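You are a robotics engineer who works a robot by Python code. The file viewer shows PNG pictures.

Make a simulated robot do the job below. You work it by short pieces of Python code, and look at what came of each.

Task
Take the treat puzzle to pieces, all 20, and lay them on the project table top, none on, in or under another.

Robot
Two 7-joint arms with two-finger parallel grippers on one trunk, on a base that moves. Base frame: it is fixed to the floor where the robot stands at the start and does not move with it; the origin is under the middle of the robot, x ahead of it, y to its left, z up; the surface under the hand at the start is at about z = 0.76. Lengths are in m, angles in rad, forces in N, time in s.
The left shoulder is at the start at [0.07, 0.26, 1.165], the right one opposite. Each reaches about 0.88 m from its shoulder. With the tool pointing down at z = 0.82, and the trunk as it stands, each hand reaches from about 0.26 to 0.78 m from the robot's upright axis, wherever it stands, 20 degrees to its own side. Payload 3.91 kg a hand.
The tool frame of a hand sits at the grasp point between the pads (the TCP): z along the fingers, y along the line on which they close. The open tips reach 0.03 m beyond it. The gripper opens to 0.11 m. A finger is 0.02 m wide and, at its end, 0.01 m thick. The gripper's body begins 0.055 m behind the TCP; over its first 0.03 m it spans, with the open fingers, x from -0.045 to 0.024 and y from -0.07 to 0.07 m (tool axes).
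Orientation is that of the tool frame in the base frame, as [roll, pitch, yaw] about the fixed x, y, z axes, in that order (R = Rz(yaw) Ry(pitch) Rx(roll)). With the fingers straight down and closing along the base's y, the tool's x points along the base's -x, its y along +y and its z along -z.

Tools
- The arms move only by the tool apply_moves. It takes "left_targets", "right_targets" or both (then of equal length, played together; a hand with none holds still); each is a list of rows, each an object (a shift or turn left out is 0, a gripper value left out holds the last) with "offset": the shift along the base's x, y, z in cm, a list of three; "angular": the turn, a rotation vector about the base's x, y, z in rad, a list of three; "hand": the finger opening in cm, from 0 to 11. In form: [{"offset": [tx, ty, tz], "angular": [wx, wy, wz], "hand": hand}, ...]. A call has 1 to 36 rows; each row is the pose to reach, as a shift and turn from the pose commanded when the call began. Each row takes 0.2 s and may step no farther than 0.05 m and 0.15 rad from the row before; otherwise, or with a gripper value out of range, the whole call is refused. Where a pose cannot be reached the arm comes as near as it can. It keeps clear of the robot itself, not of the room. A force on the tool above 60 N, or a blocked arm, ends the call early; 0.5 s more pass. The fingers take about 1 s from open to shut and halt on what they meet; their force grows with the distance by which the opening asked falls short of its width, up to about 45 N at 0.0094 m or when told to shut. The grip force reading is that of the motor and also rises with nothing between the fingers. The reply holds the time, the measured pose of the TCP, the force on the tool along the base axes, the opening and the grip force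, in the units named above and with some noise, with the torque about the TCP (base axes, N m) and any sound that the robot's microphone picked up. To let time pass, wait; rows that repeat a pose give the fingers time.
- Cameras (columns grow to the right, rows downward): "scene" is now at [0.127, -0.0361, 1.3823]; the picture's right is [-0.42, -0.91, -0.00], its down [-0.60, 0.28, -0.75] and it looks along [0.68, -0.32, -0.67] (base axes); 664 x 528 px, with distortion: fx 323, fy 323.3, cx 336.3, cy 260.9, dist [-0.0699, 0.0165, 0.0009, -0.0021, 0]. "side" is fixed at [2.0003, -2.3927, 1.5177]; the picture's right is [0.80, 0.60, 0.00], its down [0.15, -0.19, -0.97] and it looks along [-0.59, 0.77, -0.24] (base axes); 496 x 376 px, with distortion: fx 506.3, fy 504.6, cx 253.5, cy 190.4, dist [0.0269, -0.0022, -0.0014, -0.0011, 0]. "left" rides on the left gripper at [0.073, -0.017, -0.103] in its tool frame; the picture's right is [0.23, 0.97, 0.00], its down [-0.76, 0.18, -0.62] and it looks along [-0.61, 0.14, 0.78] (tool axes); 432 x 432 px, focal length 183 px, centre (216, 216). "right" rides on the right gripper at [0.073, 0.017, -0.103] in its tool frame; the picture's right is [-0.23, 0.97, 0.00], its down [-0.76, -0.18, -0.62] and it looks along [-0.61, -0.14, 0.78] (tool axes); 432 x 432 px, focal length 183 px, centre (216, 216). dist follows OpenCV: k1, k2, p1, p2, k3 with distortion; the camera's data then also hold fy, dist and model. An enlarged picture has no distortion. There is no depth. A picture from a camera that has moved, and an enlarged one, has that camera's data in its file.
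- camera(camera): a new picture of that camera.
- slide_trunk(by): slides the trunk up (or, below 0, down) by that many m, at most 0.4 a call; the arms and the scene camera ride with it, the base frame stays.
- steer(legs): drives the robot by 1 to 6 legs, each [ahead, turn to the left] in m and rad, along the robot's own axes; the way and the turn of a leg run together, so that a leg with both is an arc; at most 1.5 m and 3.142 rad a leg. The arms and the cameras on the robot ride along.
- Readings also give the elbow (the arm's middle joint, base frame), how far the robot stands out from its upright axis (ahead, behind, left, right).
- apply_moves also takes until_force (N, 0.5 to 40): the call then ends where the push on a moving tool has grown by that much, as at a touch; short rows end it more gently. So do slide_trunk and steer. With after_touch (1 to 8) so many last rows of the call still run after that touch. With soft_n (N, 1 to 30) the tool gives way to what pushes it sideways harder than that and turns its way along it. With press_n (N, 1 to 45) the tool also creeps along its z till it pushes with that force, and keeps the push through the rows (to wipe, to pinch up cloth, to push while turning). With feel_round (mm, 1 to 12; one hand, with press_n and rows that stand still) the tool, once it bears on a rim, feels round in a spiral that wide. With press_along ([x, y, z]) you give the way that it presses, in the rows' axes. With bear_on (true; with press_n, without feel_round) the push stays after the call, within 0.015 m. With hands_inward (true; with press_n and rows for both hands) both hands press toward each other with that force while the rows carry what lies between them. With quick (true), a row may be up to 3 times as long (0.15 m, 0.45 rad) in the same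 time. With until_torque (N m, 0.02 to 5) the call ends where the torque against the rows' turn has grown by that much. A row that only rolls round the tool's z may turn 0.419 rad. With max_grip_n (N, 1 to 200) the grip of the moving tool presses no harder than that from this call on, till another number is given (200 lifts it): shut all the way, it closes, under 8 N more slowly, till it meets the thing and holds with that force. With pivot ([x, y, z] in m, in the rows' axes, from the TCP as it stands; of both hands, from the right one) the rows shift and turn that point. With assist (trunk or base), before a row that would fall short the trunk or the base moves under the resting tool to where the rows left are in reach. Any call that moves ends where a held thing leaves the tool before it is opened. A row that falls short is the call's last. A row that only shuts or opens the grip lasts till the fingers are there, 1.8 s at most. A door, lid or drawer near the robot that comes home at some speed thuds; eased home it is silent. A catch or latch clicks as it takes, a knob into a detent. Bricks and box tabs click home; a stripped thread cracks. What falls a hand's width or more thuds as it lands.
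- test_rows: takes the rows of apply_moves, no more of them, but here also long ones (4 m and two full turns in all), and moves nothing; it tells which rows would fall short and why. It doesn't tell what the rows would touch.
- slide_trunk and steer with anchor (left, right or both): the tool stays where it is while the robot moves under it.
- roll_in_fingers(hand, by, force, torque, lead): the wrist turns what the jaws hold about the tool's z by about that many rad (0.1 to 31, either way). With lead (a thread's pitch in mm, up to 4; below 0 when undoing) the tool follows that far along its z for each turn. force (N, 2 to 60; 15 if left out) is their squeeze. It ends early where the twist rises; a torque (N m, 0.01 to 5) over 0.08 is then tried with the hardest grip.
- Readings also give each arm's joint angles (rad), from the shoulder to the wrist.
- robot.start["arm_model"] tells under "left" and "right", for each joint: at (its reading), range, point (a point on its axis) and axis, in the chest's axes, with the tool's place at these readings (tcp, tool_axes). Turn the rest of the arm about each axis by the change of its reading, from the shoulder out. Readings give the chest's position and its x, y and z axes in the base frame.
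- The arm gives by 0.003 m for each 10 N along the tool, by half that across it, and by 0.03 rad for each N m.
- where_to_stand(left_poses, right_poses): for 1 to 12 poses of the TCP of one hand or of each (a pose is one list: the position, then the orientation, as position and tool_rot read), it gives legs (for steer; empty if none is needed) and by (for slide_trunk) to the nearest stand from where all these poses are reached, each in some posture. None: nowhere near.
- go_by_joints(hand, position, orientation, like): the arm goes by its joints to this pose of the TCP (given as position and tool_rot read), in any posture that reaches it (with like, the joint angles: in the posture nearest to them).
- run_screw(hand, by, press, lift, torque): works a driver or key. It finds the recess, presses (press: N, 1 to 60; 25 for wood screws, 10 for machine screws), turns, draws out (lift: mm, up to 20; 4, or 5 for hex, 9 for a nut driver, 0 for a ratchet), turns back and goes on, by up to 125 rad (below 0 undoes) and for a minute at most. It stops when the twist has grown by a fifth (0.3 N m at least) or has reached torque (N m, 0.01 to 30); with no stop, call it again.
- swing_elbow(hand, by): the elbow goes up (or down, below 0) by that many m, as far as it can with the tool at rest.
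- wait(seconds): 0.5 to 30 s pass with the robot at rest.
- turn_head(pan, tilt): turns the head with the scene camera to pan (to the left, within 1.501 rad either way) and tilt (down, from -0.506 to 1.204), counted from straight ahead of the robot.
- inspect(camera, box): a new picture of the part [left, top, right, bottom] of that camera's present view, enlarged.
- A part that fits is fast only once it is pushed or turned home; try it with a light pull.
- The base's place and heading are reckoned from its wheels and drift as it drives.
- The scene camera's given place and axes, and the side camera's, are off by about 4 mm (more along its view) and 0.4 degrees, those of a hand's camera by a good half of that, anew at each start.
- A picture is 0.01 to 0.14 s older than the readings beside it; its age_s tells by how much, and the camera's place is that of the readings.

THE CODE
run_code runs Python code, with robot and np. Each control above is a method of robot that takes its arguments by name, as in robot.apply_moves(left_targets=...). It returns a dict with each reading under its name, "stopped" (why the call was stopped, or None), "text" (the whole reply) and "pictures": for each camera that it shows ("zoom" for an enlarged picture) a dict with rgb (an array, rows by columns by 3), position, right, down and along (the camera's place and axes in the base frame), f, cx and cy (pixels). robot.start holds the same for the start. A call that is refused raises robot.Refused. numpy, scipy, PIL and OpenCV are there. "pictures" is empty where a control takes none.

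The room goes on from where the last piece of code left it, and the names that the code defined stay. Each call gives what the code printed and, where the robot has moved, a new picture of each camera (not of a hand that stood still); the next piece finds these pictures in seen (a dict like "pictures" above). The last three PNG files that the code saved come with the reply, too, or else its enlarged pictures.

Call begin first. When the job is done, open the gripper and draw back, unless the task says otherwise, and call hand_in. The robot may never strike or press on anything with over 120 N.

Request:
begin()

```text
The code runs in /workdir/runs/start0.
time: 0.0
left_position: [0.5253, -0.0472, 1.1014]
left_tool_rot: [-3.14, -0.001, 3.141]
left_force: [-0.1, 0.0, -0.6]
left_moment: [0.03, -0.02, 0.01]
left_grip_width: 0.1101
left_grasp_force: 0.0
left_joint angles: [2.368, -0.248, -2.272, 1.354, -0.782, 0.932, -3.005]
left_elbow: [0.3378, 0.1427, 1.4065]
right_position: [0.3412, -0.432, 1.061]
right_tool_rot: [-3.141, -0.001, 3.14]
right_force: [-0.4, 0.7, 0.4]
right_moment: [-0.01, 0.02, 0.03]
right_grip_width: 0.11
right_grasp_force: 0.1
right_joint angles: [-0.14, 2.325, 0.145, 2.346, -0.976, 0.478, 2.608]
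right_elbow: [0.1358, -0.5313, 1.4221]
trunk travel left (down, up): [-0.675, 0.265]
robot x, y, heading: [-0.0019, 0.0006, 0.001]
stands out: [0.573, 0.284, 0.329, 0.616]
chest position: [0.0007, 0.0003, 1.1649]
chest axes: [[1.0, 0.0, -0.0001], [0.0, 1.0, 0.0002], [0.0001, -0.0002, 1.0]]
head pan, tilt: [-0.436, 0.728]
at 0 s; pictures: scene, right, left, side
```

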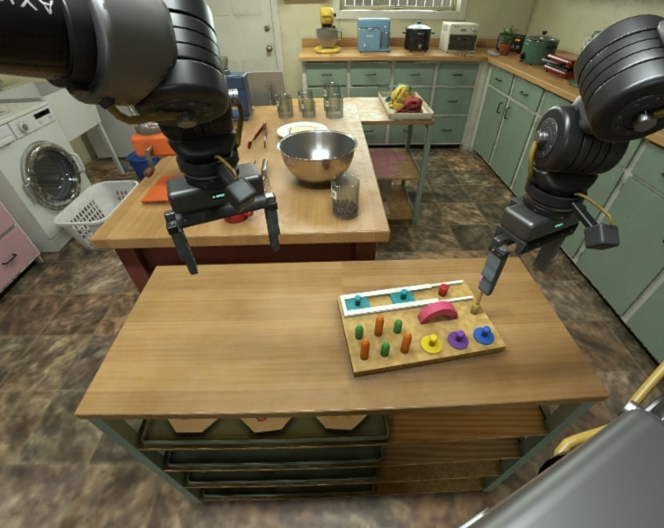

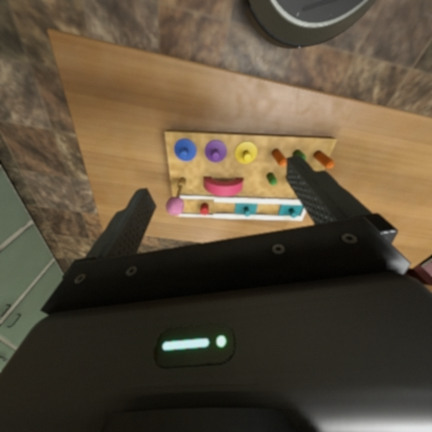

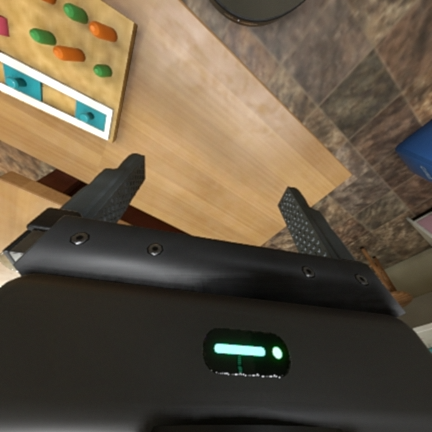

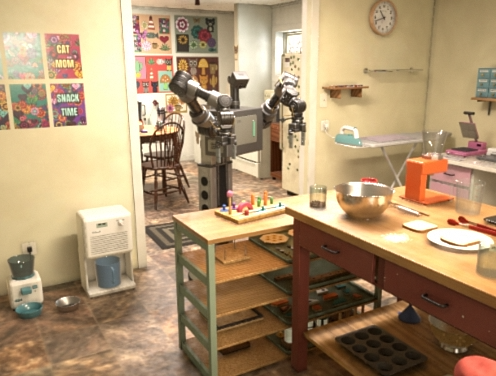

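```python
r=robot.inspect(camera="scene",box=[325,255,525,395])
r2=robot.inspect(camera="right",box=[150,110,350,240])
r3=robot.inspect(camera="side",box=[200,170,300,240])
print(r['text'])
print({k:v for k,v in r['pictures']['zoom'].items() if k!='rgb'}, r['pictures']['zoom']['rgb'].shape)
print(robot.start.keys()); print(robot.start['arm_model'])
```

```text
3.20 times; it has an f, cx and cy of its own
{'position': array([ 0.127 , -0.0361,  1.3823]), 'right': array([-4.221e-01, -9.066e-01, -2.000e-04]), 'down': array([-0.6029,  0.2809, -0.7467]), 'along': array([ 0.677 , -0.3151, -0.6651]), 'f': 1034.5, 'cx': 36.1, 'cy': 49.5, 'age_s': 0.014} (524, 664, 3)
dict_keys(['stopped', 'text', 'time', 'left_position', 'left_tool_rot', 'left_force', 'left_moment', 'left_grip_width', 'left_grasp_force', 'left_joint angles', 'left_elbow', 'right_position', 'right_tool_rot', 'right_force', 'right_moment', 'right_grip_width', 'right_grasp_force', 'right_joint angles', 'right_elbow', 'trunk travel left (down, up)', 'robot x, y, heading', 'stands out', 'chest position', 'chest axes', 'head pan, tilt', 'pictures', 'arm_model'])
{'left': {'at': [2.36841, -0.24766, -2.27294, 1.3549, -0.78191, 0.93253, -3.00528], 'range': [[-1.15192, 2.96706], [-0.40143, 2.56563], [-2.56563, 2.56563], [0.03491, 2.51327], [-1.46608, 1.46608], [-2.00713, 2.00713], [-3.00197, 3.00197]], 'point': [[0.0698, 0.1881, 0.0], [0.0698, 0.2604, 0.0], [0.1467, 0.2326, 0.0788], [0.3363, 0.1448, 0.2445], [0.4634, -0.0377, 0.1714], [0.5251, -0.0462, 0.1252], [0.5251, -0.0462, 0.0702]], 'axis': [[0.0, -1.0, 0.0002], [-0.7158, 0.0002, 0.6983], [-0.677, 0.245, -0.694], [0.657, 0.6261, -0.4199], [-0.5902, 0.0807, -0.8032], [0.1357, 0.9907, -0.0002], [-0.0002, 0.0003, 1.0]], 'slides': [False, False, False, False, False, False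, False], 'tcp': [0.5252, -0.0462, -0.0648], 'tool_axes': [[-1.0, -0.0001, -0.0002], [-0.0001, 1.0, -0.0003], [0.0002, -0.0003, -1.0]]}, 'right': {'at': [-0.13928, 2.32443, 0.14469, 2.34572, -0.97529, 0.47892, 2.6077], 'range': [[-1.15192, 2.96706], [-0.40143, 2.56563], [-2.56563, 2.56563], [0.03491, 2.51327], [-1.46608, 1.46608], [-2.00713, 2.00713], [-3.00197, 3.00197]], 'point': [[0.0698, -0.1875, 0.0001], [0.0698, -0.2599, 0.0001], [0.0806, -0.3426, 0.0771], [0.1366, -0.5327, 0.2556], [0.3098, -0.412, 0.1543], [0.3405, -0.4302, 0.0856], [0.3405, -0.4302, 0.0306]], 'axis': [[0.0, -1.0, 0.0002], [-0.9903, 0.0, 0.1387], [0.0949, -0.7291, 0.6778], [-0.0427, 0.6773, 0.7345], [0.7637, -0.4519, 0.4611], [0.5093, 0.8606, -0.0001], [0.0002, -0.0003, -1.0]], 'slides': [False, False, False, False, False, False, False], 'tcp': [0.3406, -0.4302, -0.1044], 'tool_axes': [[-1.0, 0.0005, -0.0002], [0.0005, 1.0, -0.0003], [0.0002, -0.0003, -1.0]]}}
at 0 s; pictures: 002_zoom.png, 003_zoom.png, 004_zoom.png
```

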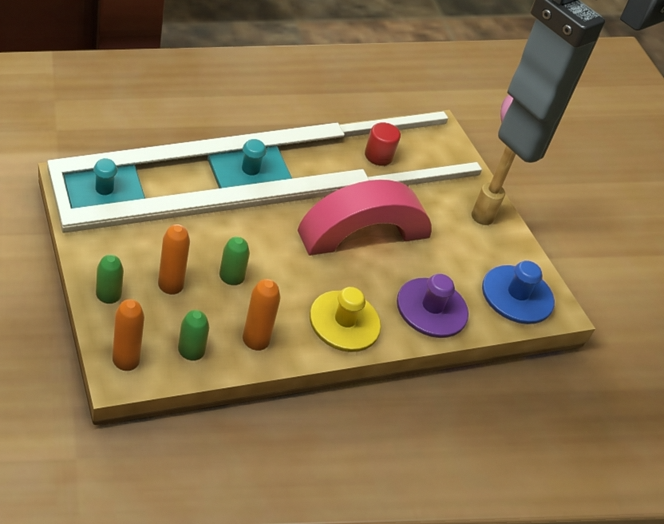

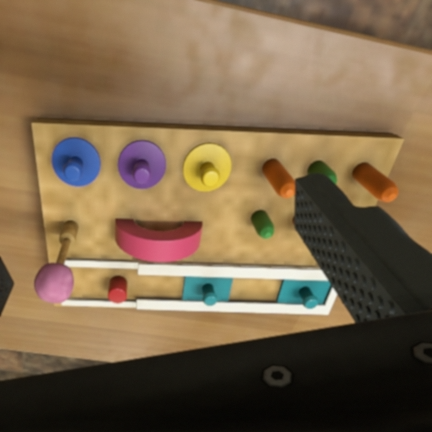

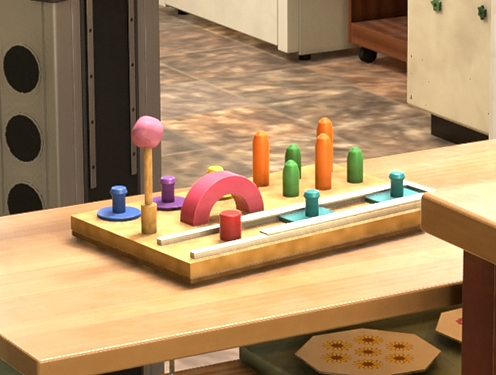

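```python
import cv2, time
from PIL import Image
from scipy.spatial.transform import Rotation as Rot
np.set_printoptions(precision=4,suppress=True,linewidth=150)
def ray(p,u,v):
    f=p['f']; fy=p.get('fy',f)
    if p.get('dist') is not None and np.any(p.get('dist')):
        K=np.array([[f,0,p['cx']],[0,fy,p['cy']],[0,0,1.]])
        x,y=cv2.undistortPoints(np.array([[[u,v]]],float),K,np.array(p['dist'],float))[0,0]
    else:
        x,y=(u-p['cx'])/f,(v-p['cy'])/fy
    d=np.array(p['along'])+x*np.array(p['right'])+y*np.array(p['down'])
    return np.array(p['position'],float),d/np.linalg.norm(d)
def onz(p,u,v,z):
    o,d=ray(p,u,v); return o+d*(z-o[2])/d[2]
def proj(p,P):
    q=np.array(P,float)-np.array(p['position'])
    x,y,z=q@np.array(p['right']),q@np.array(p['down']),q@np.array(p['along'])
    f=p['f']; fy=p.get('fy',f)
    if p.get('dist') is not None and np.any(p.get('dist')):
        K=np.array([[f,0,p['cx']],[0,fy,p['cy']],[0,0,1.]])
        return cv2.projectPoints(np.array([[x,y,z]]),np.zeros(3),np.zeros(3),K,np.array(p['dist'],float))[0][0,0]
    return np.array([p['cx']+f*x/z,p['cy']+fy*y/z])
def tri(obs):
    A=np.zeros((3,3));b=np.zeros(3);rs=[]
    for p,u,v in obs:
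        o,d=ray(p,u,v);M=np.eye(3)-np.outer(d,d);A+=M;b+=M@o;rs.append((o,M))
    X=np.linalg.solve(A,b)
    return X,[round(float(np.linalg.norm(M@(X-o))),4) for o,M in rs]
S0=robot.start['pictures']
print({k:v for k,v in S0['scene'].items() if k!='rgb'})
for uv in [(76,414),(608,398),(517,257),(156,266)]:
    print('table',onz(S0['scene'],*uv,0.76))
Z1=r['pictures']['zoom'];Z2=r2['pictures']['zoom'];Z3=r3['pictures']['zoom']
pts={'cornerNR':[(Z1,595,329),(Z2,31,122),(Z3,70,216)],
'cornerNL':[(Z1,91,409),(Z2,404,137)],
'blue':[(Z1,529,269),(Z2,73,174),(Z3,119,187)],
'purple':[(Z1,442,281),(Z2,141,176),(Z3,168,178)],
'yellow':[(Z1,352,295),(Z2,210,177)],
'red':[(Z1,384,130),(Z2,117,295),(Z3,231,212)],
's1':[(Z1,254,146),(Z2,210,299),(Z3,311,192)],
's2':[(Z1,105,165),(Z2,311,302),(Z3,397,173)],
'ball':[(Z2,54,284),(Z3,147,131)],
'o1':[(Z1,129,304),(Z2,391,194),(Z3,325,118)],
'o3':[(Z1,267,284),(Z2,287,191),(Z3,261,131)],
'g3':[(Z1,236,240),(Z2,266,232),(Z3,291,160)],
}
for k,o in pts.items(): print(k,*tri(o))
```

```text
{'position': array([ 0.127 , -0.0361,  1.3823]), 'right': array([-0.4221, -0.9066, -0.0002]), 'down': array([-0.6029,  0.2809, -0.7467]), 'along': array([ 0.677 , -0.3151, -0.6651]), 'f': 323.0, 'cx': 336.3, 'cy': 260.9, 'fy': 323.3, 'dist': array([-0.0699,  0.0165,  0.0009, -0.0021,  0.    ]), 'model': 'radial', 'age_s': 0.014}
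table [0.5681 0.3181 0.76  ]
table [ 0.1453 -0.6579  0.76  ]
table [ 0.5469 -0.8321  0.76  ]
table [0.9612 0.1517 0.76  ]
cornerNR [ 0.3303 -0.5336  0.7854] [0.0077, 0.0028, 0.0052]
cornerNL [ 0.4189 -0.2079  0.7848] [0.0038, 0.0038]
blue [ 0.3728 -0.5045  0.8168] [0.0078, 0.0033, 0.0049]
purple [ 0.3896 -0.4463  0.816 ] [0.0073, 0.0023, 0.0053]
yellow [ 0.4013 -0.3871  0.8202] [0.0037, 0.0037]
red [ 0.516  -0.5028  0.814 ] [0.0063, 0.0005, 0.006]
s1 [ 0.5428 -0.4035  0.8161] [0.0061, 0.0009, 0.0055]
s2 [ 0.5736 -0.2941  0.8159] [0.0063, 0.0005, 0.0064]
ball [ 0.4388 -0.5314  0.8911] [0.001, 0.001]
o1 [ 0.4435 -0.2416  0.8451] [0.0057, 0.0013, 0.0056]
o3 [ 0.4203 -0.3266  0.8451] [0.006, 0.0016, 0.0055]
g3 [ 0.4697 -0.3399  0.8233] [0.0052, 0.0015, 0.0061]
at 0 s; pictures: none, as the robot has not moved
```

```python
ST={'last':robot.start}
def upd(r):
    if 'right_position' in r: ST['last']=r
    return r
def pose(h):
    r=ST['last']; return np.array(r[h+'_position'],float),Rot.from_euler('xyz',r[h+'_tool_rot'])
def Rdown(yaw,pitch=0,roll=0):
    # yaw: turn about base z from nominal (closing along base y); pitch about the closing axis
    return Rot.from_euler('z',yaw)*Rot.from_euler('y',pitch)*Rot.from_euler('x',roll)*Rot.from_euler('xyz',[np.pi,0,np.pi])
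def mkrows(h,wps,step=0.04,astep=0.12):
    p0,R0=pose(h); rows=[]; p,R=p0,R0
    for w in wps:
        P=p if w.get('p') is None else np.array(w['p'],float); Q=R if w.get('R') is None else w['R']
        dv=(Q*R.inv()).as_rotvec()
        n=max(1,int(np.ceil(max(np.linalg.norm(P-p)/w.get('step',step),np.linalg.norm(dv)/astep))),w.get('n',1))
        for i in range(1,n+1):
            t=i/n; pi=p+(P-p)*t; Ri=Rot.from_rotvec(dv*t)*R
            row={'offset':[float(x) for x in (pi-p0)*100],'angular':[float(x) for x in (Ri*R0.inv()).as_rotvec()]}
            if w.get('g') is not None: row['hand']=float(w['g']*100)
            rows.append(row)
        p,R=P,Q
    return rows
def brief(r,h):
    print(h,'t=%.1f'%r['time'],'p',np.array(r[h+'_position']),'rot',np.array(r[h+'_tool_rot']),'F',r[h+'_force'],'w',r[h+'_grip_width'],'gf',r[h+'_grasp_force'],'STOP:' if r['stopped'] else '',r['stopped'] or '')
    known=('time','left_','right_','trunk travel','robot x','stands out','chest','head pan')
    for l in r['text'].split('\n'):
        if l.strip() and not l.startswith(known): print('   >>',l)
def mv(h,p=None,R=None,g=None,step=0.04,n=1,quiet=False,wps=None,**kw):
    rows=mkrows(h,wps or [dict(p=p,R=R,g=g,n=n)],step)
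    assert len(rows)<=36,len(rows)
    r=upd(robot.apply_moves(**{h+'_targets':rows},**kw))
    if not quiet or r['stopped']: brief(r,h)
    return r
def tst(h,p=None,R=None,wps=None):
    rows=mkrows(h,wps or [dict(p=p,R=R)],0.05)
    print(robot.test_rows(**{h+'_targets':rows})['text'])
def save(p,name,s=1):
    a=p['rgb'] if isinstance(p,dict) else p
    im=Image.fromarray(np.asarray(a).astype(np.uint8))
    if s!=1: im=im.resize((int(im.width*s),int(im.height*s)),Image.LANCZOS)
    im.save(name)
def zoom(cam,box): return robot.inspect(camera=cam,box=[int(round(b)) for b in box])['pictures']['zoom']
r=mv('right',[0.33,-0.56,1.08])
print(r['text']); print(r['pictures'].keys())
ZA=zoom('scene',[330,260,520,390])
ZB=zoom('scene',[400,255,510,345])
```

```text
right t=1.5 p [ 0.3301 -0.5584  1.0804] rot [ 3.14  -0.001  3.14 ] F [0.3, 0.9, 0.4] w 0.11 gf 0.0  
   >> right joints allow a turn about the tool's z of: [0.873, -5.061]
time: 1.5
left_position: [0.5256, -0.0468, 1.1012]
left_tool_rot: [-3.14, -0.001, 3.141]
left_force: [0.5, -0.2, 0.0]
left_moment: [-0.03, 0.02, 0.01]
left_grip_width: 0.1101
left_grasp_force: 0.0
left_joint angles: [2.368, -0.248, -2.274, 1.353, -0.782, 0.934, -3.005]
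left_elbow: [0.3372, 0.1476, 1.4109]
right_position: [0.3301, -0.5584, 1.0804]
right_tool_rot: [3.14, -0.001, 3.14]
right_force: [0.3, 0.9, 0.4]
right_moment: [-0.02, -0.01, 0.0]
right_grip_width: 0.11
right_grasp_force: 0.0
right_joint angles: [0.054, 2.251, -0.169, 2.026, -1.148, 0.56, 2.072]
right_elbow: [0.0878, -0.5573, 1.4023]
right joints allow a turn about the tool's z of: [0.873, -5.061]
trunk travel left (down, up): [-0.675, 0.265]
robot x, y, heading: [-0.0019, 0.0006, 0.001]
stands out: [0.573, 0.284, 0.33, 0.635]
chest position: [0.0012, 0.0001, 1.1646]
chest axes: [[1.0, 0.0, -0.0002], [0.0, 1.0, -0.0003], [0.0002, 0.0003, 1.0]]
head pan, tilt: [-0.436, 0.728]
dict_keys([])
at 2 s; pictures: scene, right, side, 006_zoom.png, 007_zoom.png
```

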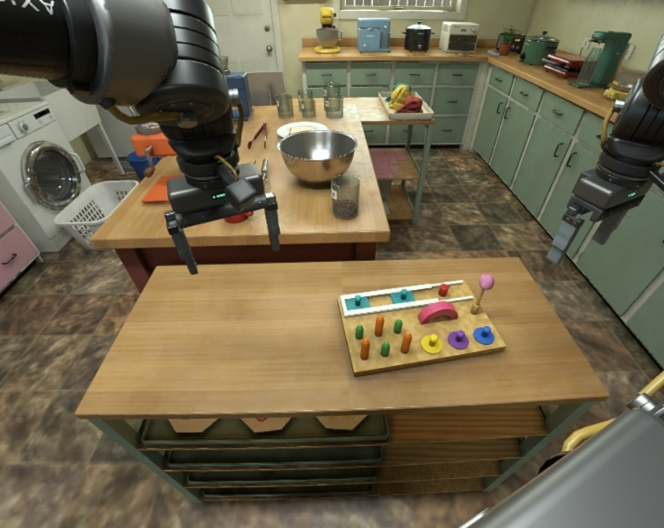

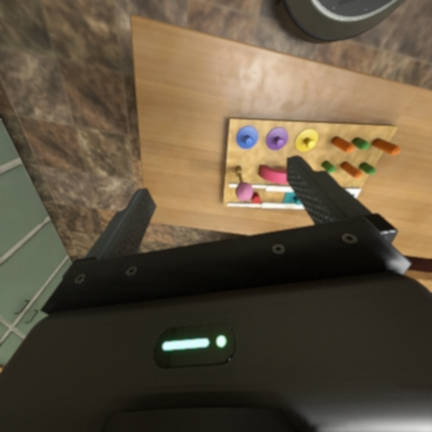

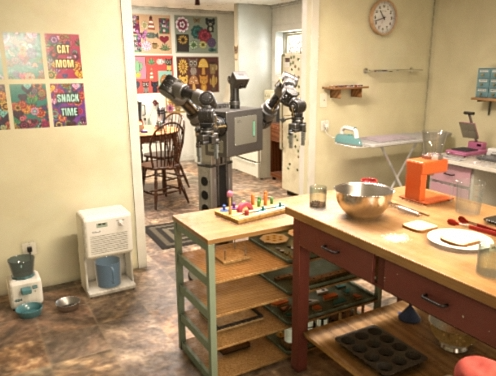

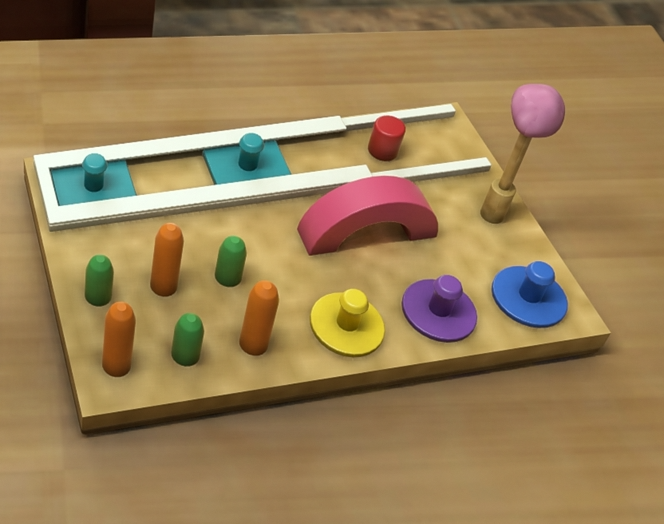

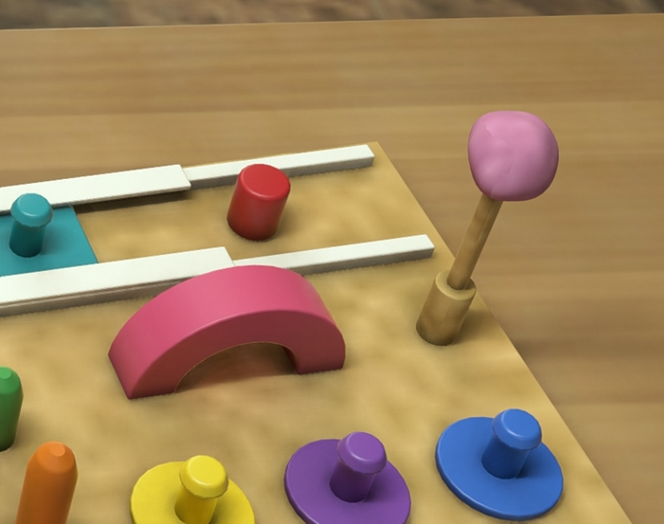

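```python
YB=np.radians(-15.2)
r=mv('right',[0.45,-0.47,0.98],Rdown(YB))
V1=zoom('right',[90,30,340,250])
r=mv('right',[0.49,-0.30,0.98],Rdown(YB))
V2=zoom('right',[110,30,360,250])
for V in (V1,V2): print({k:v for k,v in V.items() if k!='rgb'},V['rgb'].shape)
```

```text
right t=3.7 p [ 0.451  -0.4714  0.9786] rot [-3.141 -0.002  2.879] F [-0.4, 0.0, -0.3] w 0.11 gf 0.2  
   >> right joints allow a turn about the tool's z of: [0.349, -5.76]
right t=6.1 p [ 0.4869 -0.3115  0.9793] rot [-3.141 -0.002  2.879] F [-0.6, 0.8, 0.5] w 0.11 gf 0.1  
   >> right hand out of reach, approached as far as the arm can: row 5 (row 5: joint 1, 7 at its end (1 is at the shoulder); short by 0.01 m and 0.0 rad)
   >> right joints allow a turn about the tool's z of: [0.0, -6.109]
{'position': array([ 0.3834, -0.4344,  1.0823]), 'right': array([ 0.4734,  0.8808, -0.0028]), 'down': array([ 0.6903, -0.369 ,  0.6223]), 'along': array([ 0.5471, -0.2966, -0.7827]), 'f': 316.4, 'cx': 217.7, 'cy': 347.3, 'age_s': 0.046} (432, 432, 3)
{'position': array([ 0.4202, -0.2743,  1.0823]), 'right': array([ 0.4721,  0.8815, -0.0009]), 'down': array([ 0.6913, -0.3696,  0.6209]), 'along': array([ 0.547 , -0.2938, -0.7838]), 'f': 316.4, 'cx': 183.2, 'cy': 347.3, 'age_s': 0.022} (432, 432, 3)
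at 6 s; pictures: scene, right, side, 010_zoom.png, 012_zoom.png
```

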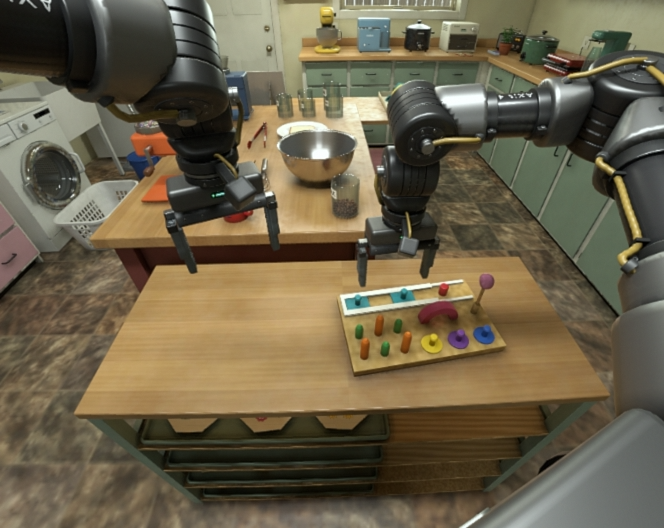

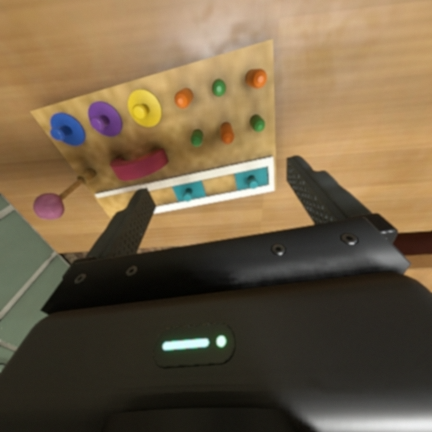

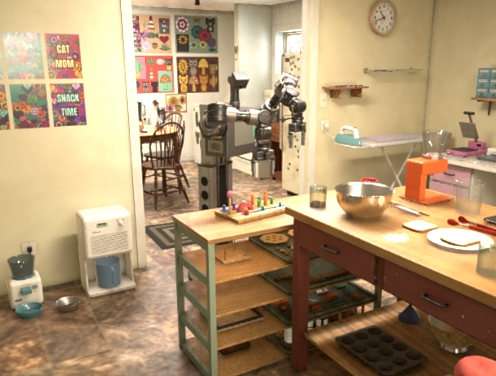

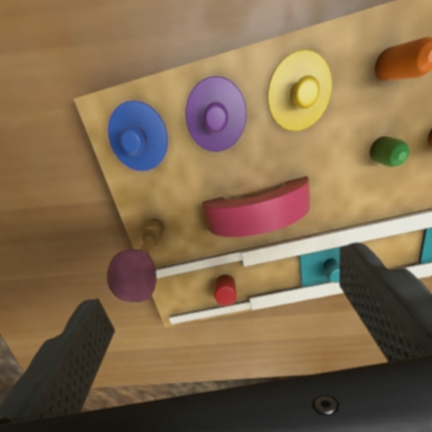

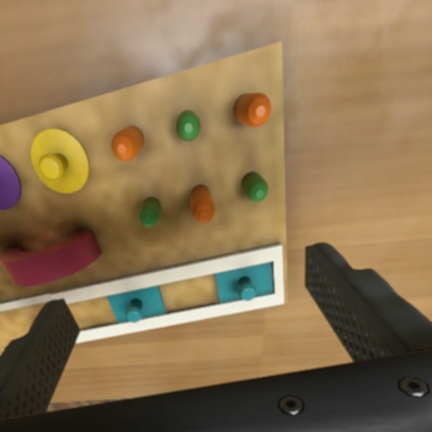

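```python
print(ST['last']['text'])
AM=robot.start['arm_model']
def fk(h,q,chest=None,joints=False):
    m=AM[h]; R=np.eye(3); t=np.zeros(3); pts=[];axs=[]
    for i in range(7):
        a=np.array(m['axis'][i]); a=a/np.linalg.norm(a); p=np.array(m['point'][i])
        pts.append(R@p+t); axs.append(R@a)
        Ri=Rot.from_rotvec(a*(q[i]-m['at'][i])).as_matrix()
        t=R@(p-Ri@p)+t; R=R@Ri
    P=R@np.array(m['tcp'])+t; T=R@np.array(m['tool_axes']).T
    if chest is None: chest=(np.array(ST['last']['chest position']),np.array(ST['last']['chest axes']).T)
    c,C=chest
    if joints: return C@P+c,C@T,[C@p+c for p in pts],[C@a for a in axs]
    return C@P+c,C@T
print(fk('right',ST['last']['right_joint angles']))
from scipy.optimize import least_squares
def ik(h,P,R,q0,chest=None,w=0.02):
    lo,hi=np.array(AM[h]['range']).T; mid=(lo+hi)/2; half=(hi-lo)/2
    Rm=R.as_matrix()
    def f(q):
        p,T=fk(h,q,chest)
        return np.r_[(p-P)*10,Rot.from_matrix(T@Rm.T).as_rotvec()*3,w*((q-mid)/half)**3]
    s=least_squares(f,np.clip(q0,lo+1e-3,hi-1e-3),bounds=(lo,hi),max_nfev=60)
    e=np.linalg.norm(s.fun[:6]); q=s.x
    return q,e,np.min(np.minimum(q-lo,hi-q))
rng=np.random.default_rng(0)
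def sols(h,P,R,chest=None,n=12):
    lo,hi=np.array(AM[h]['range']).T; out=[]
    for i in range(n):
        q,e,m=ik(h,np.array(P),R,rng.uniform(lo,hi),chest)
        if e<0.01 and not any(np.linalg.norm(q-o[0])<0.4 for o in out): out.append((q,m))
    return out
t=time.time()
for P in ([0.45,-0.3,0.82],[0.4,-0.5,0.82],[0.65,-0.05,0.79]):
    print(P)
    for q,m in sols('right',P,Rdown(YB)): print('  ',q.round(2),round(m,2),fk('right',q,joints=True)[2][3])
print(time.time()-t)
```

```text
time: 6.1
left_position: [0.5253, -0.0473, 1.1014]
left_tool_rot: [-3.14, -0.001, 3.141]
left_force: [-0.2, -0.2, -0.5]
left_moment: [0.02, 0.01, 0.01]
left_grip_width: 0.1101
left_grasp_force: 0.1
left_joint angles: [2.372, -0.248, -2.274, 1.353, -0.782, 0.937, -3.007]
left_elbow: [0.3357, 0.1435, 1.4084]
right_position: [0.4869, -0.3115, 0.9793]
right_tool_rot: [-3.141, -0.002, 2.879]
right_force: [-0.6, 0.8, 0.5]
right_moment: [0.01, 0.01, -0.02]
right_grip_width: 0.11
right_grasp_force: 0.1
right_joint angles: [-1.147, 2.388, 1.213, 1.965, -1.398, 0.26, 3.012]
right_elbow: [0.3452, -0.4971, 1.2732]
right hand out of reach, approached as far as the arm can: row 5 (row 5: joint 1, 7 at its end (1 is at the shoulder); short by 0.01 m and 0.0 rad)
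right joints allow a turn about the tool's z of: [0.0, -6.109]
trunk travel left (down, up): [-0.675, 0.265]
robot x, y, heading: [-0.0019, 0.0006, 0.001]
stands out: [0.573, 0.284, 0.329, 0.574]
chest position: [0.0007, -0.001, 1.1625]
chest axes: [[1.0, 0.0, -0.0002], [0.0, 1.0, 0.0004], [0.0002, -0.0004, 1.0]]
head pan, tilt: [-0.436, 0.728]
(array([ 0.4872, -0.3102,  0.9785]), array([[-0.9657,  0.2596, -0.0016],
       [ 0.2596,  0.9657,  0.0006],
       [ 0.0017,  0.0001, -1.    ]]))
[0.45, -0.3, 0.82]
   [ 1.89 -0.38  2.44  2.05  0.78 -0.04 -2.82] 0.02 [ 0.4182 -0.1385  1.2535]
[0.4, -0.5, 0.82]
   [ 1.64  1.27 -1.96  1.91 -1.26 -0.09  2.46] 0.21 [ 0.2098 -0.6141  1.1604]
   [1.84 0.11 2.24 1.95 0.83 0.02 3.  ] 0.0 [ 0.4353 -0.3286  1.2432]
[0.65, -0.05, 0.79]
   [ 1.49 -0.26 -2.25  0.49 -1.15  0.53  2.72] 0.15 [ 0.4278 -0.142   1.1139]
   [ 1.45 -0.4   2.14  0.36  1.21  0.52 -1.39] 0.0 [ 0.4244 -0.1372  1.1024]
   [ 1.1  -0.2  -0.16  0.44 -1.17 -1.51  1.69] 0.2 [ 0.4138 -0.1816  1.0209]
2.7075905799865723
at 6 s; pictures: none, as the robot has not moved
```

```python
_m={}
for h in AM:
    m=AM[h]; A=np.array(m['axis']); A/=np.linalg.norm(A,axis=1)[:,None]
    K=[np.array([[0,-a[2],a[1]],[a[2],0,-a[0]],[-a[1],a[0],0]]) for a in A]
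    _m[h]=(A,np.array(m['point']),K,[k@k for k in K],np.array(m['at']),np.array(m['tcp']),np.array(m['tool_axes']).T,np.array(m['range']))
def fkj(h,q):
    A,Pt,K,K2,at,tcp,T0,_=_m[h]; R=np.eye(3);t=np.zeros(3);ps=np.zeros((7,3));ax=np.zeros((7,3))
    for i in range(7):
        ps[i]=R@Pt[i]+t; ax[i]=R@A[i]; d=q[i]-at[i]
        Ri=np.eye(3)+np.sin(d)*K[i]+(1-np.cos(d))*K2[i]
        t=R@(Pt[i]-Ri@Pt[i])+t; R=R@Ri
    P=R@tcp+t
    J=np.vstack([np.cross(ax,P-ps).T,ax.T])
    return P,R@T0,J,ps
def ikf(h,P,Rm,q,free7=False,it=60):
    rg=_m[h][7].copy()
    if free7: rg[6]=[-20,20]
    lo,hi=rg.T; q=np.array(q,float)
    for k in range(it):
        p,T,J,ps=fkj(h,q); E=Rm@T.T
        e=np.r_[P-p,0.3*Rot.from_matrix(E).as_rotvec()]; J=J.copy(); J[3:]*=0.3
        Jp=J.T@np.linalg.inv(J@J.T+2e-4*np.eye(6))
        g=np.exp(-(q-lo)/0.2)-np.exp(-(hi-q)/0.2)
        dq=Jp@e+(np.eye(7)-Jp@J)@g*(0.25 if k<it-10 else 0)
        dq*=min(1,0.4/ (np.abs(dq).max()+1e-9))
        q=np.clip(q+dq,lo,hi)
    return q,np.linalg.norm(e),np.min(np.minimum(q-lo,hi-q)),ps[3]
t=time.time()
q0=np.array([1.64,1.27,-1.96,1.91,-1.26,-0.09,2.46])
for H in (1.165,1.265,1.365):
  for z in (0.78,0.93):
    print('H',H,'z',z,' y=',np.arange(-0.6,0.21,0.1).round(1))
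    for x in (0.7,0.6,0.5,0.4):
        s=''
        for y in np.arange(-0.6,0.21,0.1):
            q,e,m,el=ikf('right',np.array([x,y,z-H]),Rdown(0).as_matrix(),q0,True,40)
            s+=(' %.2f/%4.1f'%(m,q[6]) if e<0.002 else '     --   ')
        print(x,s)
print(time.time()-t)
```

```text
H 1.165 z 0.78  y= [-0.6 -0.5 -0.4 -0.3 -0.2 -0.1 -0.   0.1  0.2]
0.7      --        --        --    0.00/ 2.3     --        --        --        --        --   
0.6  0.09/ 1.7 0.37/ 1.9 0.38/ 2.2 0.39/ 2.4 0.39/ 2.6 0.38/ 2.7 0.18/ 2.7     --        --   
0.5  0.37/ 1.7 0.37/ 2.1 0.38/ 2.4 0.39/ 2.6 0.41/ 2.9 0.41/ 3.0 0.32/ 3.1 0.05/ 3.0     --   
0.4  0.35/ 1.8 0.34/ 2.2 0.35/ 2.5 0.37/ 2.9 0.39/ 3.2 0.41/ 3.4 0.32/ 3.4 0.08/ 3.4     --   
H 1.165 z 0.93  y= [-0.6 -0.5 -0.4 -0.3 -0.2 -0.1 -0.   0.1  0.2]
0.7      --        --        --    0.14/ 2.1 0.13/ 2.3     --        --        --        --   
0.6  0.10/ 1.5 0.22/ 1.9 0.27/ 2.2 0.32/ 2.5 0.36/ 2.7 0.37/ 2.8 0.22/ 2.9     --        --   
0.5  0.14/ 1.8 0.19/ 2.1 0.25/ 2.5 0.32/ 2.8 0.39/ 3.0 0.42/ 3.2 0.34/ 3.2 0.08/ 3.2     --   
0.4  0.00/ 1.9 0.08/ 2.3 0.20/ 2.7 0.18/ 3.0 0.20/ 3.3 0.32/ 3.5 0.34/ 3.6 0.11/ 3.6     --   
H 1.265 z 0.78  y= [-0.6 -0.5 -0.4 -0.3 -0.2 -0.1 -0.   0.1  0.2]
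0.7      --        --        --        --        --        --        --        --        --   
0.6      --    0.44/ 1.8 0.48/ 2.0 0.46/ 2.2 0.44/ 2.4 0.38/ 2.5 0.02/ 2.7     --        --   
0.5  0.54/ 1.7 0.52/ 2.0 0.50/ 2.2 0.47/ 2.5 0.45/ 2.7 0.42/ 2.8 0.30/ 2.9     --        --   
0.4  0.59/ 1.8 0.56/ 2.0 0.51/ 2.3 0.46/ 2.7 0.43/ 2.9 0.41/ 3.1 0.33/ 3.2 0.09/ 3.1     --   
H 1.265 z 0.93  y= [-0.6 -0.5 -0.4 -0.3 -0.2 -0.1 -0.   0.1  0.2]
0.7      --        --        --    0.13/ 2.1 0.10/ 2.3     --        --        --        --   
0.6  0.18/ 1.6 0.32/ 1.9 0.34/ 2.2 0.37/ 2.5 0.38/ 2.6 0.38/ 2.8 0.21/ 2.8     --        --   
0.5  0.29/ 1.8 0.31/ 2.1 0.33/ 2.4 0.37/ 2.7 0.40/ 2.9 0.41/ 3.1 0.33/ 3.2 0.06/ 3.1     --   
0.4  0.22/ 1.8 0.24/ 2.2 0.29/ 2.6 0.29/ 2.9 0.30/ 3.2 0.42/ 3.4 0.32/ 3.5 0.08/ 3.5     --   
H 1.365 z 0.78  y= [-0.6 -0.5 -0.4 -0.3 -0.2 -0.1 -0.   0.1  0.2]
0.7      --        --        --        --        --        --        --        --        --   
0.6      --        --    0.14/ 2.2 0.41/ 2.1 0.32/ 2.3     --        --        --        --   
0.5  0.32/ 1.8 0.63/ 1.8 0.64/ 2.1 0.60/ 2.3 0.55/ 2.4 0.49/ 2.5 0.20/ 2.5     --        --   
0.4  0.65/ 1.7 0.66/ 1.9 0.65/ 2.2 0.62/ 2.4 0.54/ 2.6 0.47/ 2.8 0.34/ 2.8 0.06/ 2.6     --   
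H 1.365 z 0.93  y= [-0.6 -0.5 -0.4 -0.3 -0.2 -0.1 -0.   0.1  0.2]
0.7      --        --        --        --        --        --        --        --        --   
0.6      --    0.43/ 1.8 0.43/ 2.1 0.42/ 2.3 0.41/ 2.5 0.39/ 2.6 0.12/ 2.6     --        --   
0.5  0.45/ 1.7 0.44/ 2.0 0.44/ 2.3 0.43/ 2.6 0.42/ 2.8 0.41/ 2.9 0.31/ 3.0 0.03/ 2.9     --   
0.4  0.47/ 1.8 0.45/ 2.1 0.42/ 2.4 0.41/ 2.8 0.40/ 3.1 0.40/ 3.3 0.32/ 3.3 0.08/ 3.3     --   
3.272761106491089
at 6 s; pictures: none, as the robot has not moved
```

```python
tst('left',[0.45,0.32,1.10])
r=mv('left',[0.45,0.32,1.10])
print(r['left_joint angles'])
r=mv('right',[0.36,-0.60,1.06],Rdown(YB+0.6))
print(r['right_joint angles'])
def chest(): return np.array(ST['last']['chest position'])
for P in ([0.36,-0.60,1.06],[0.3,-0.7,1.0],[0.25,-0.75,1.0],[0.42,-0.5,1.0]):
    print(P,ikf('right',np.array(P)-chest(),Rdown(YB+np.pi/2).as_matrix(),q0))
```

```text
left hand would fall short: row 5, 6, 7, 8 (row 5: joint 3, 7 at its end (1 is at the shoulder); short by 0.04 m and 0.0 rad; another posture of the arm reaches the last pose; with assist the robot looks for a place from which the rows are in reach)
left t=7.8 p [0.4871 0.14   1.098 ] rot [-3.14  -0.001  3.141] F [-0.5, -0.3, 0.2] w 0.1101 gf 0.0  
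   >> left hand out of reach, approached as far as the arm can: row 6 (row 6: joint 3, 7 at its end (1 is at the shoulder); short by 0.032 m and 0.0 rad)
   >> left joints allow a turn about the tool's z of: [0.0, -6.109]
[2.597, 0.091, -2.56, 1.902, -0.496, 0.747, -3.016]
right t=10.3 p [ 0.3591 -0.5943  1.0614] rot [-3.14   0.007 -2.807] F [0.4, 0.0, 0.7] w 0.11 gf 0.0  
   >> right joints allow a turn about the tool's z of: [1.396, -4.712]
[-0.072, 2.168, -0.094, 1.852, -1.213, 0.518, 1.609]
[0.36, -0.6, 1.06] (array([ 2.9671,  1.2515, -2.5656,  1.7801, -1.4661,  0.3639,  0.529 ]), np.float64(0.17411627474578256), np.float64(0.0), array([ 0.1188, -0.6139,  0.1284]))
[0.3, -0.7, 1.0] (array([ 2.2476,  1.597 , -0.6951,  1.2408, -1.4661, -0.3828,  0.1554]), np.float64(0.624715376463409), np.float64(0.0), array([ 0.0636, -0.6387,  0.0248]))
[0.25, -0.75, 1.0] (array([ 0.1977,  2.0659, -0.6971,  1.5044, -1.1302,  0.5141,  0.0917]), np.float64(1.5207513153205587e-16), np.float64(0.3358401174156036), array([ 0.0612, -0.6023,  0.164 ]))
[0.42, -0.5, 1.0] (array([ 2.4434,  1.1444, -2.4088,  1.9403, -1.4398,  0.2959,  0.9366]), np.float64(1.6045892573781107e-16), np.float64(0.026281938596781185), array([ 0.2002, -0.5959,  0.1197]))
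at 10 s; pictures: scene, right, left, side
```

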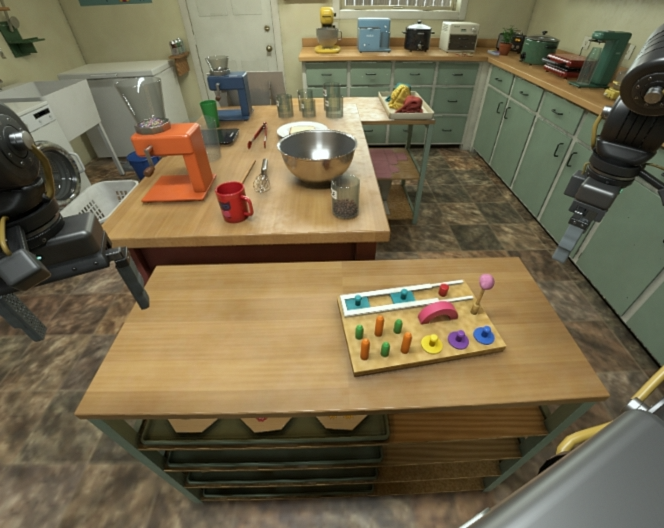

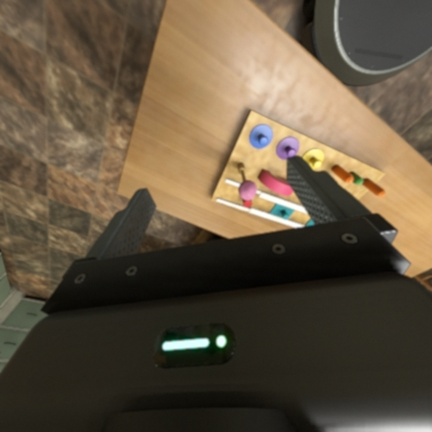

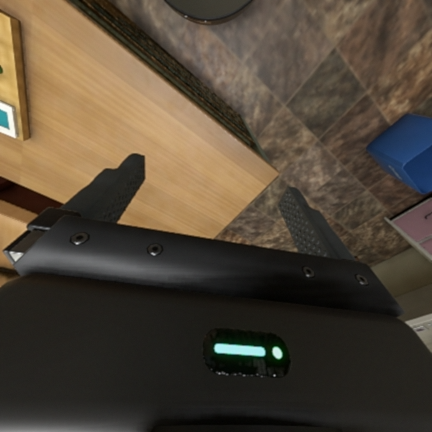

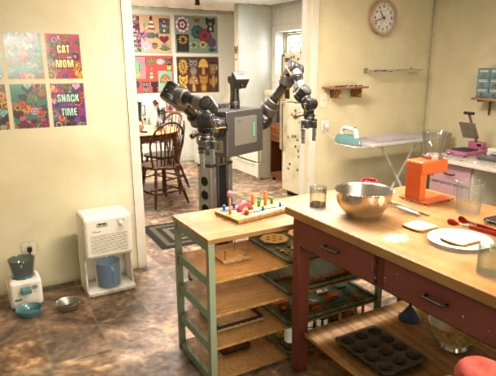

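```python
tst('left',[0.47,0.33,1.09],Rdown(0.9))
P=np.array([0.50,-0.42,1.03]);R=Rdown(YB+np.pi/2)
q,e,m,el=ikf('right',P-chest(),R.as_matrix(),q0); print(q,e,m,el)
try:
    r=upd(robot.go_by_joints(hand='right',position=P.tolist(),orientation=R.as_euler('xyz').tolist(),like=q.tolist())); brief(r,'right'); print(r['right_joint angles'])
except robot.Refused as ex: print(ex)
```

```text
every row is in reach
[ 2.3205  0.8341 -2.3397  1.7847 -1.3036  0.4297  1.0838] 2.1456647668348412e-16 0.16250578999152365 [ 0.2826 -0.5253  0.1688]
right t=15.5 p [ 0.5003 -0.4217  1.0305] rot [-3.14   0.002 -1.833] F [-0.6, -1.0, 0.4] w 0.11 gf 0.0  
[2.318, 0.833, -2.34, 1.782, -1.299, 0.428, 1.08]
at 15 s; pictures: scene, right, side
```

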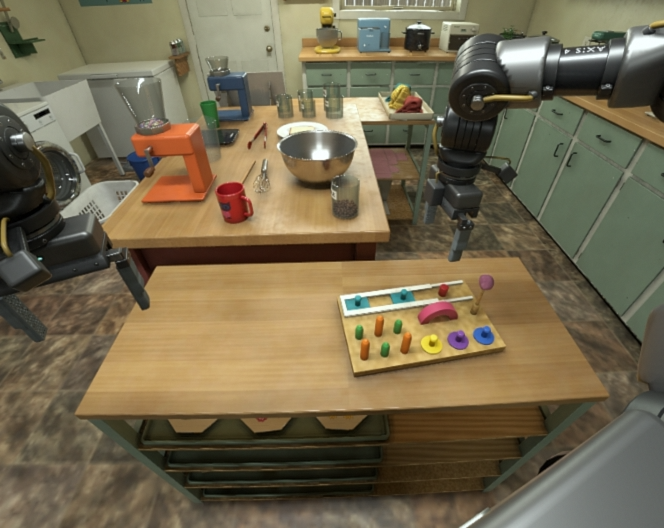

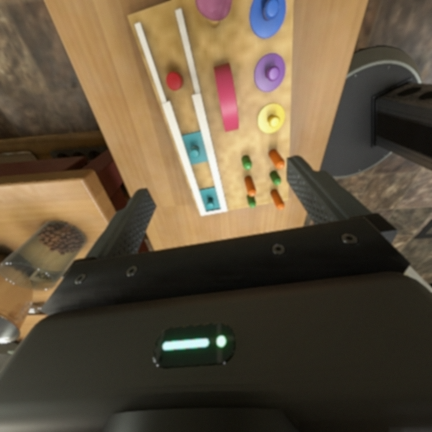

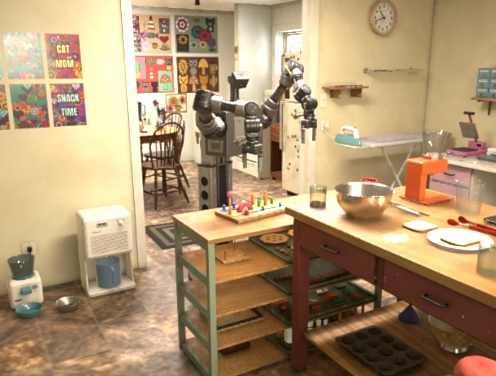

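```python
r=mv('left',[0.47,0.33,1.09],Rdown(0.9))
Y90=YB+np.pi/2; Y180=YB+np.pi
r=mv('right',[0.47,-0.49,0.98],Rdown(Y90))
V3=zoom('right',[100,0,330,230])
r=mv('right',[0.51,-0.30,0.95],Rdown(Y90))
V4=zoom('right',[100,0,330,230])
r=mv('right',[0.50,-0.30,0.95],Rdown(Y180))
V5=zoom('right',[100,0,330,230])
print(r['right_joint angles'])
```

```text
left t=17.5 p [0.4672 0.3348 1.0905] rot [-3.138 -0.001 -2.24 ] F [-0.3, -1.1, -0.2] w 0.1101 gf 0.1  
   >> left joints allow a turn about the tool's z of: [0.349, -5.585]
right t=18.7 p [ 0.4716 -0.4886  0.979 ] rot [ 3.139 -0.001 -1.84 ] F [0.1, -0.4, -0.3] w 0.11 gf 0.1  
   >> right joints allow a turn about the tool's z of: [2.094, -3.84]
right t=20.4 p [ 0.5088 -0.299   0.95  ] rot [ 3.139 -0.003 -1.841] F [0.2, -0.8, 0.5] w 0.11 gf 0.1  
   >> right joints allow a turn about the tool's z of: [1.571, -4.538]
right t=23.7 p [ 0.4993 -0.2995  0.9501] rot [-3.14   0.002 -0.262] F [-0.5, 0.6, 1.5] w 0.11 gf 0.1  
   >> right joints allow a turn about the tool's z of: [3.142, -2.967]
[2.059, 0.665, -2.182, 1.934, -1.164, 0.255, -0.106]
at 24 s; pictures: scene, right, left, side, 023_zoom.png, 025_zoom.png, 027_zoom.png
```

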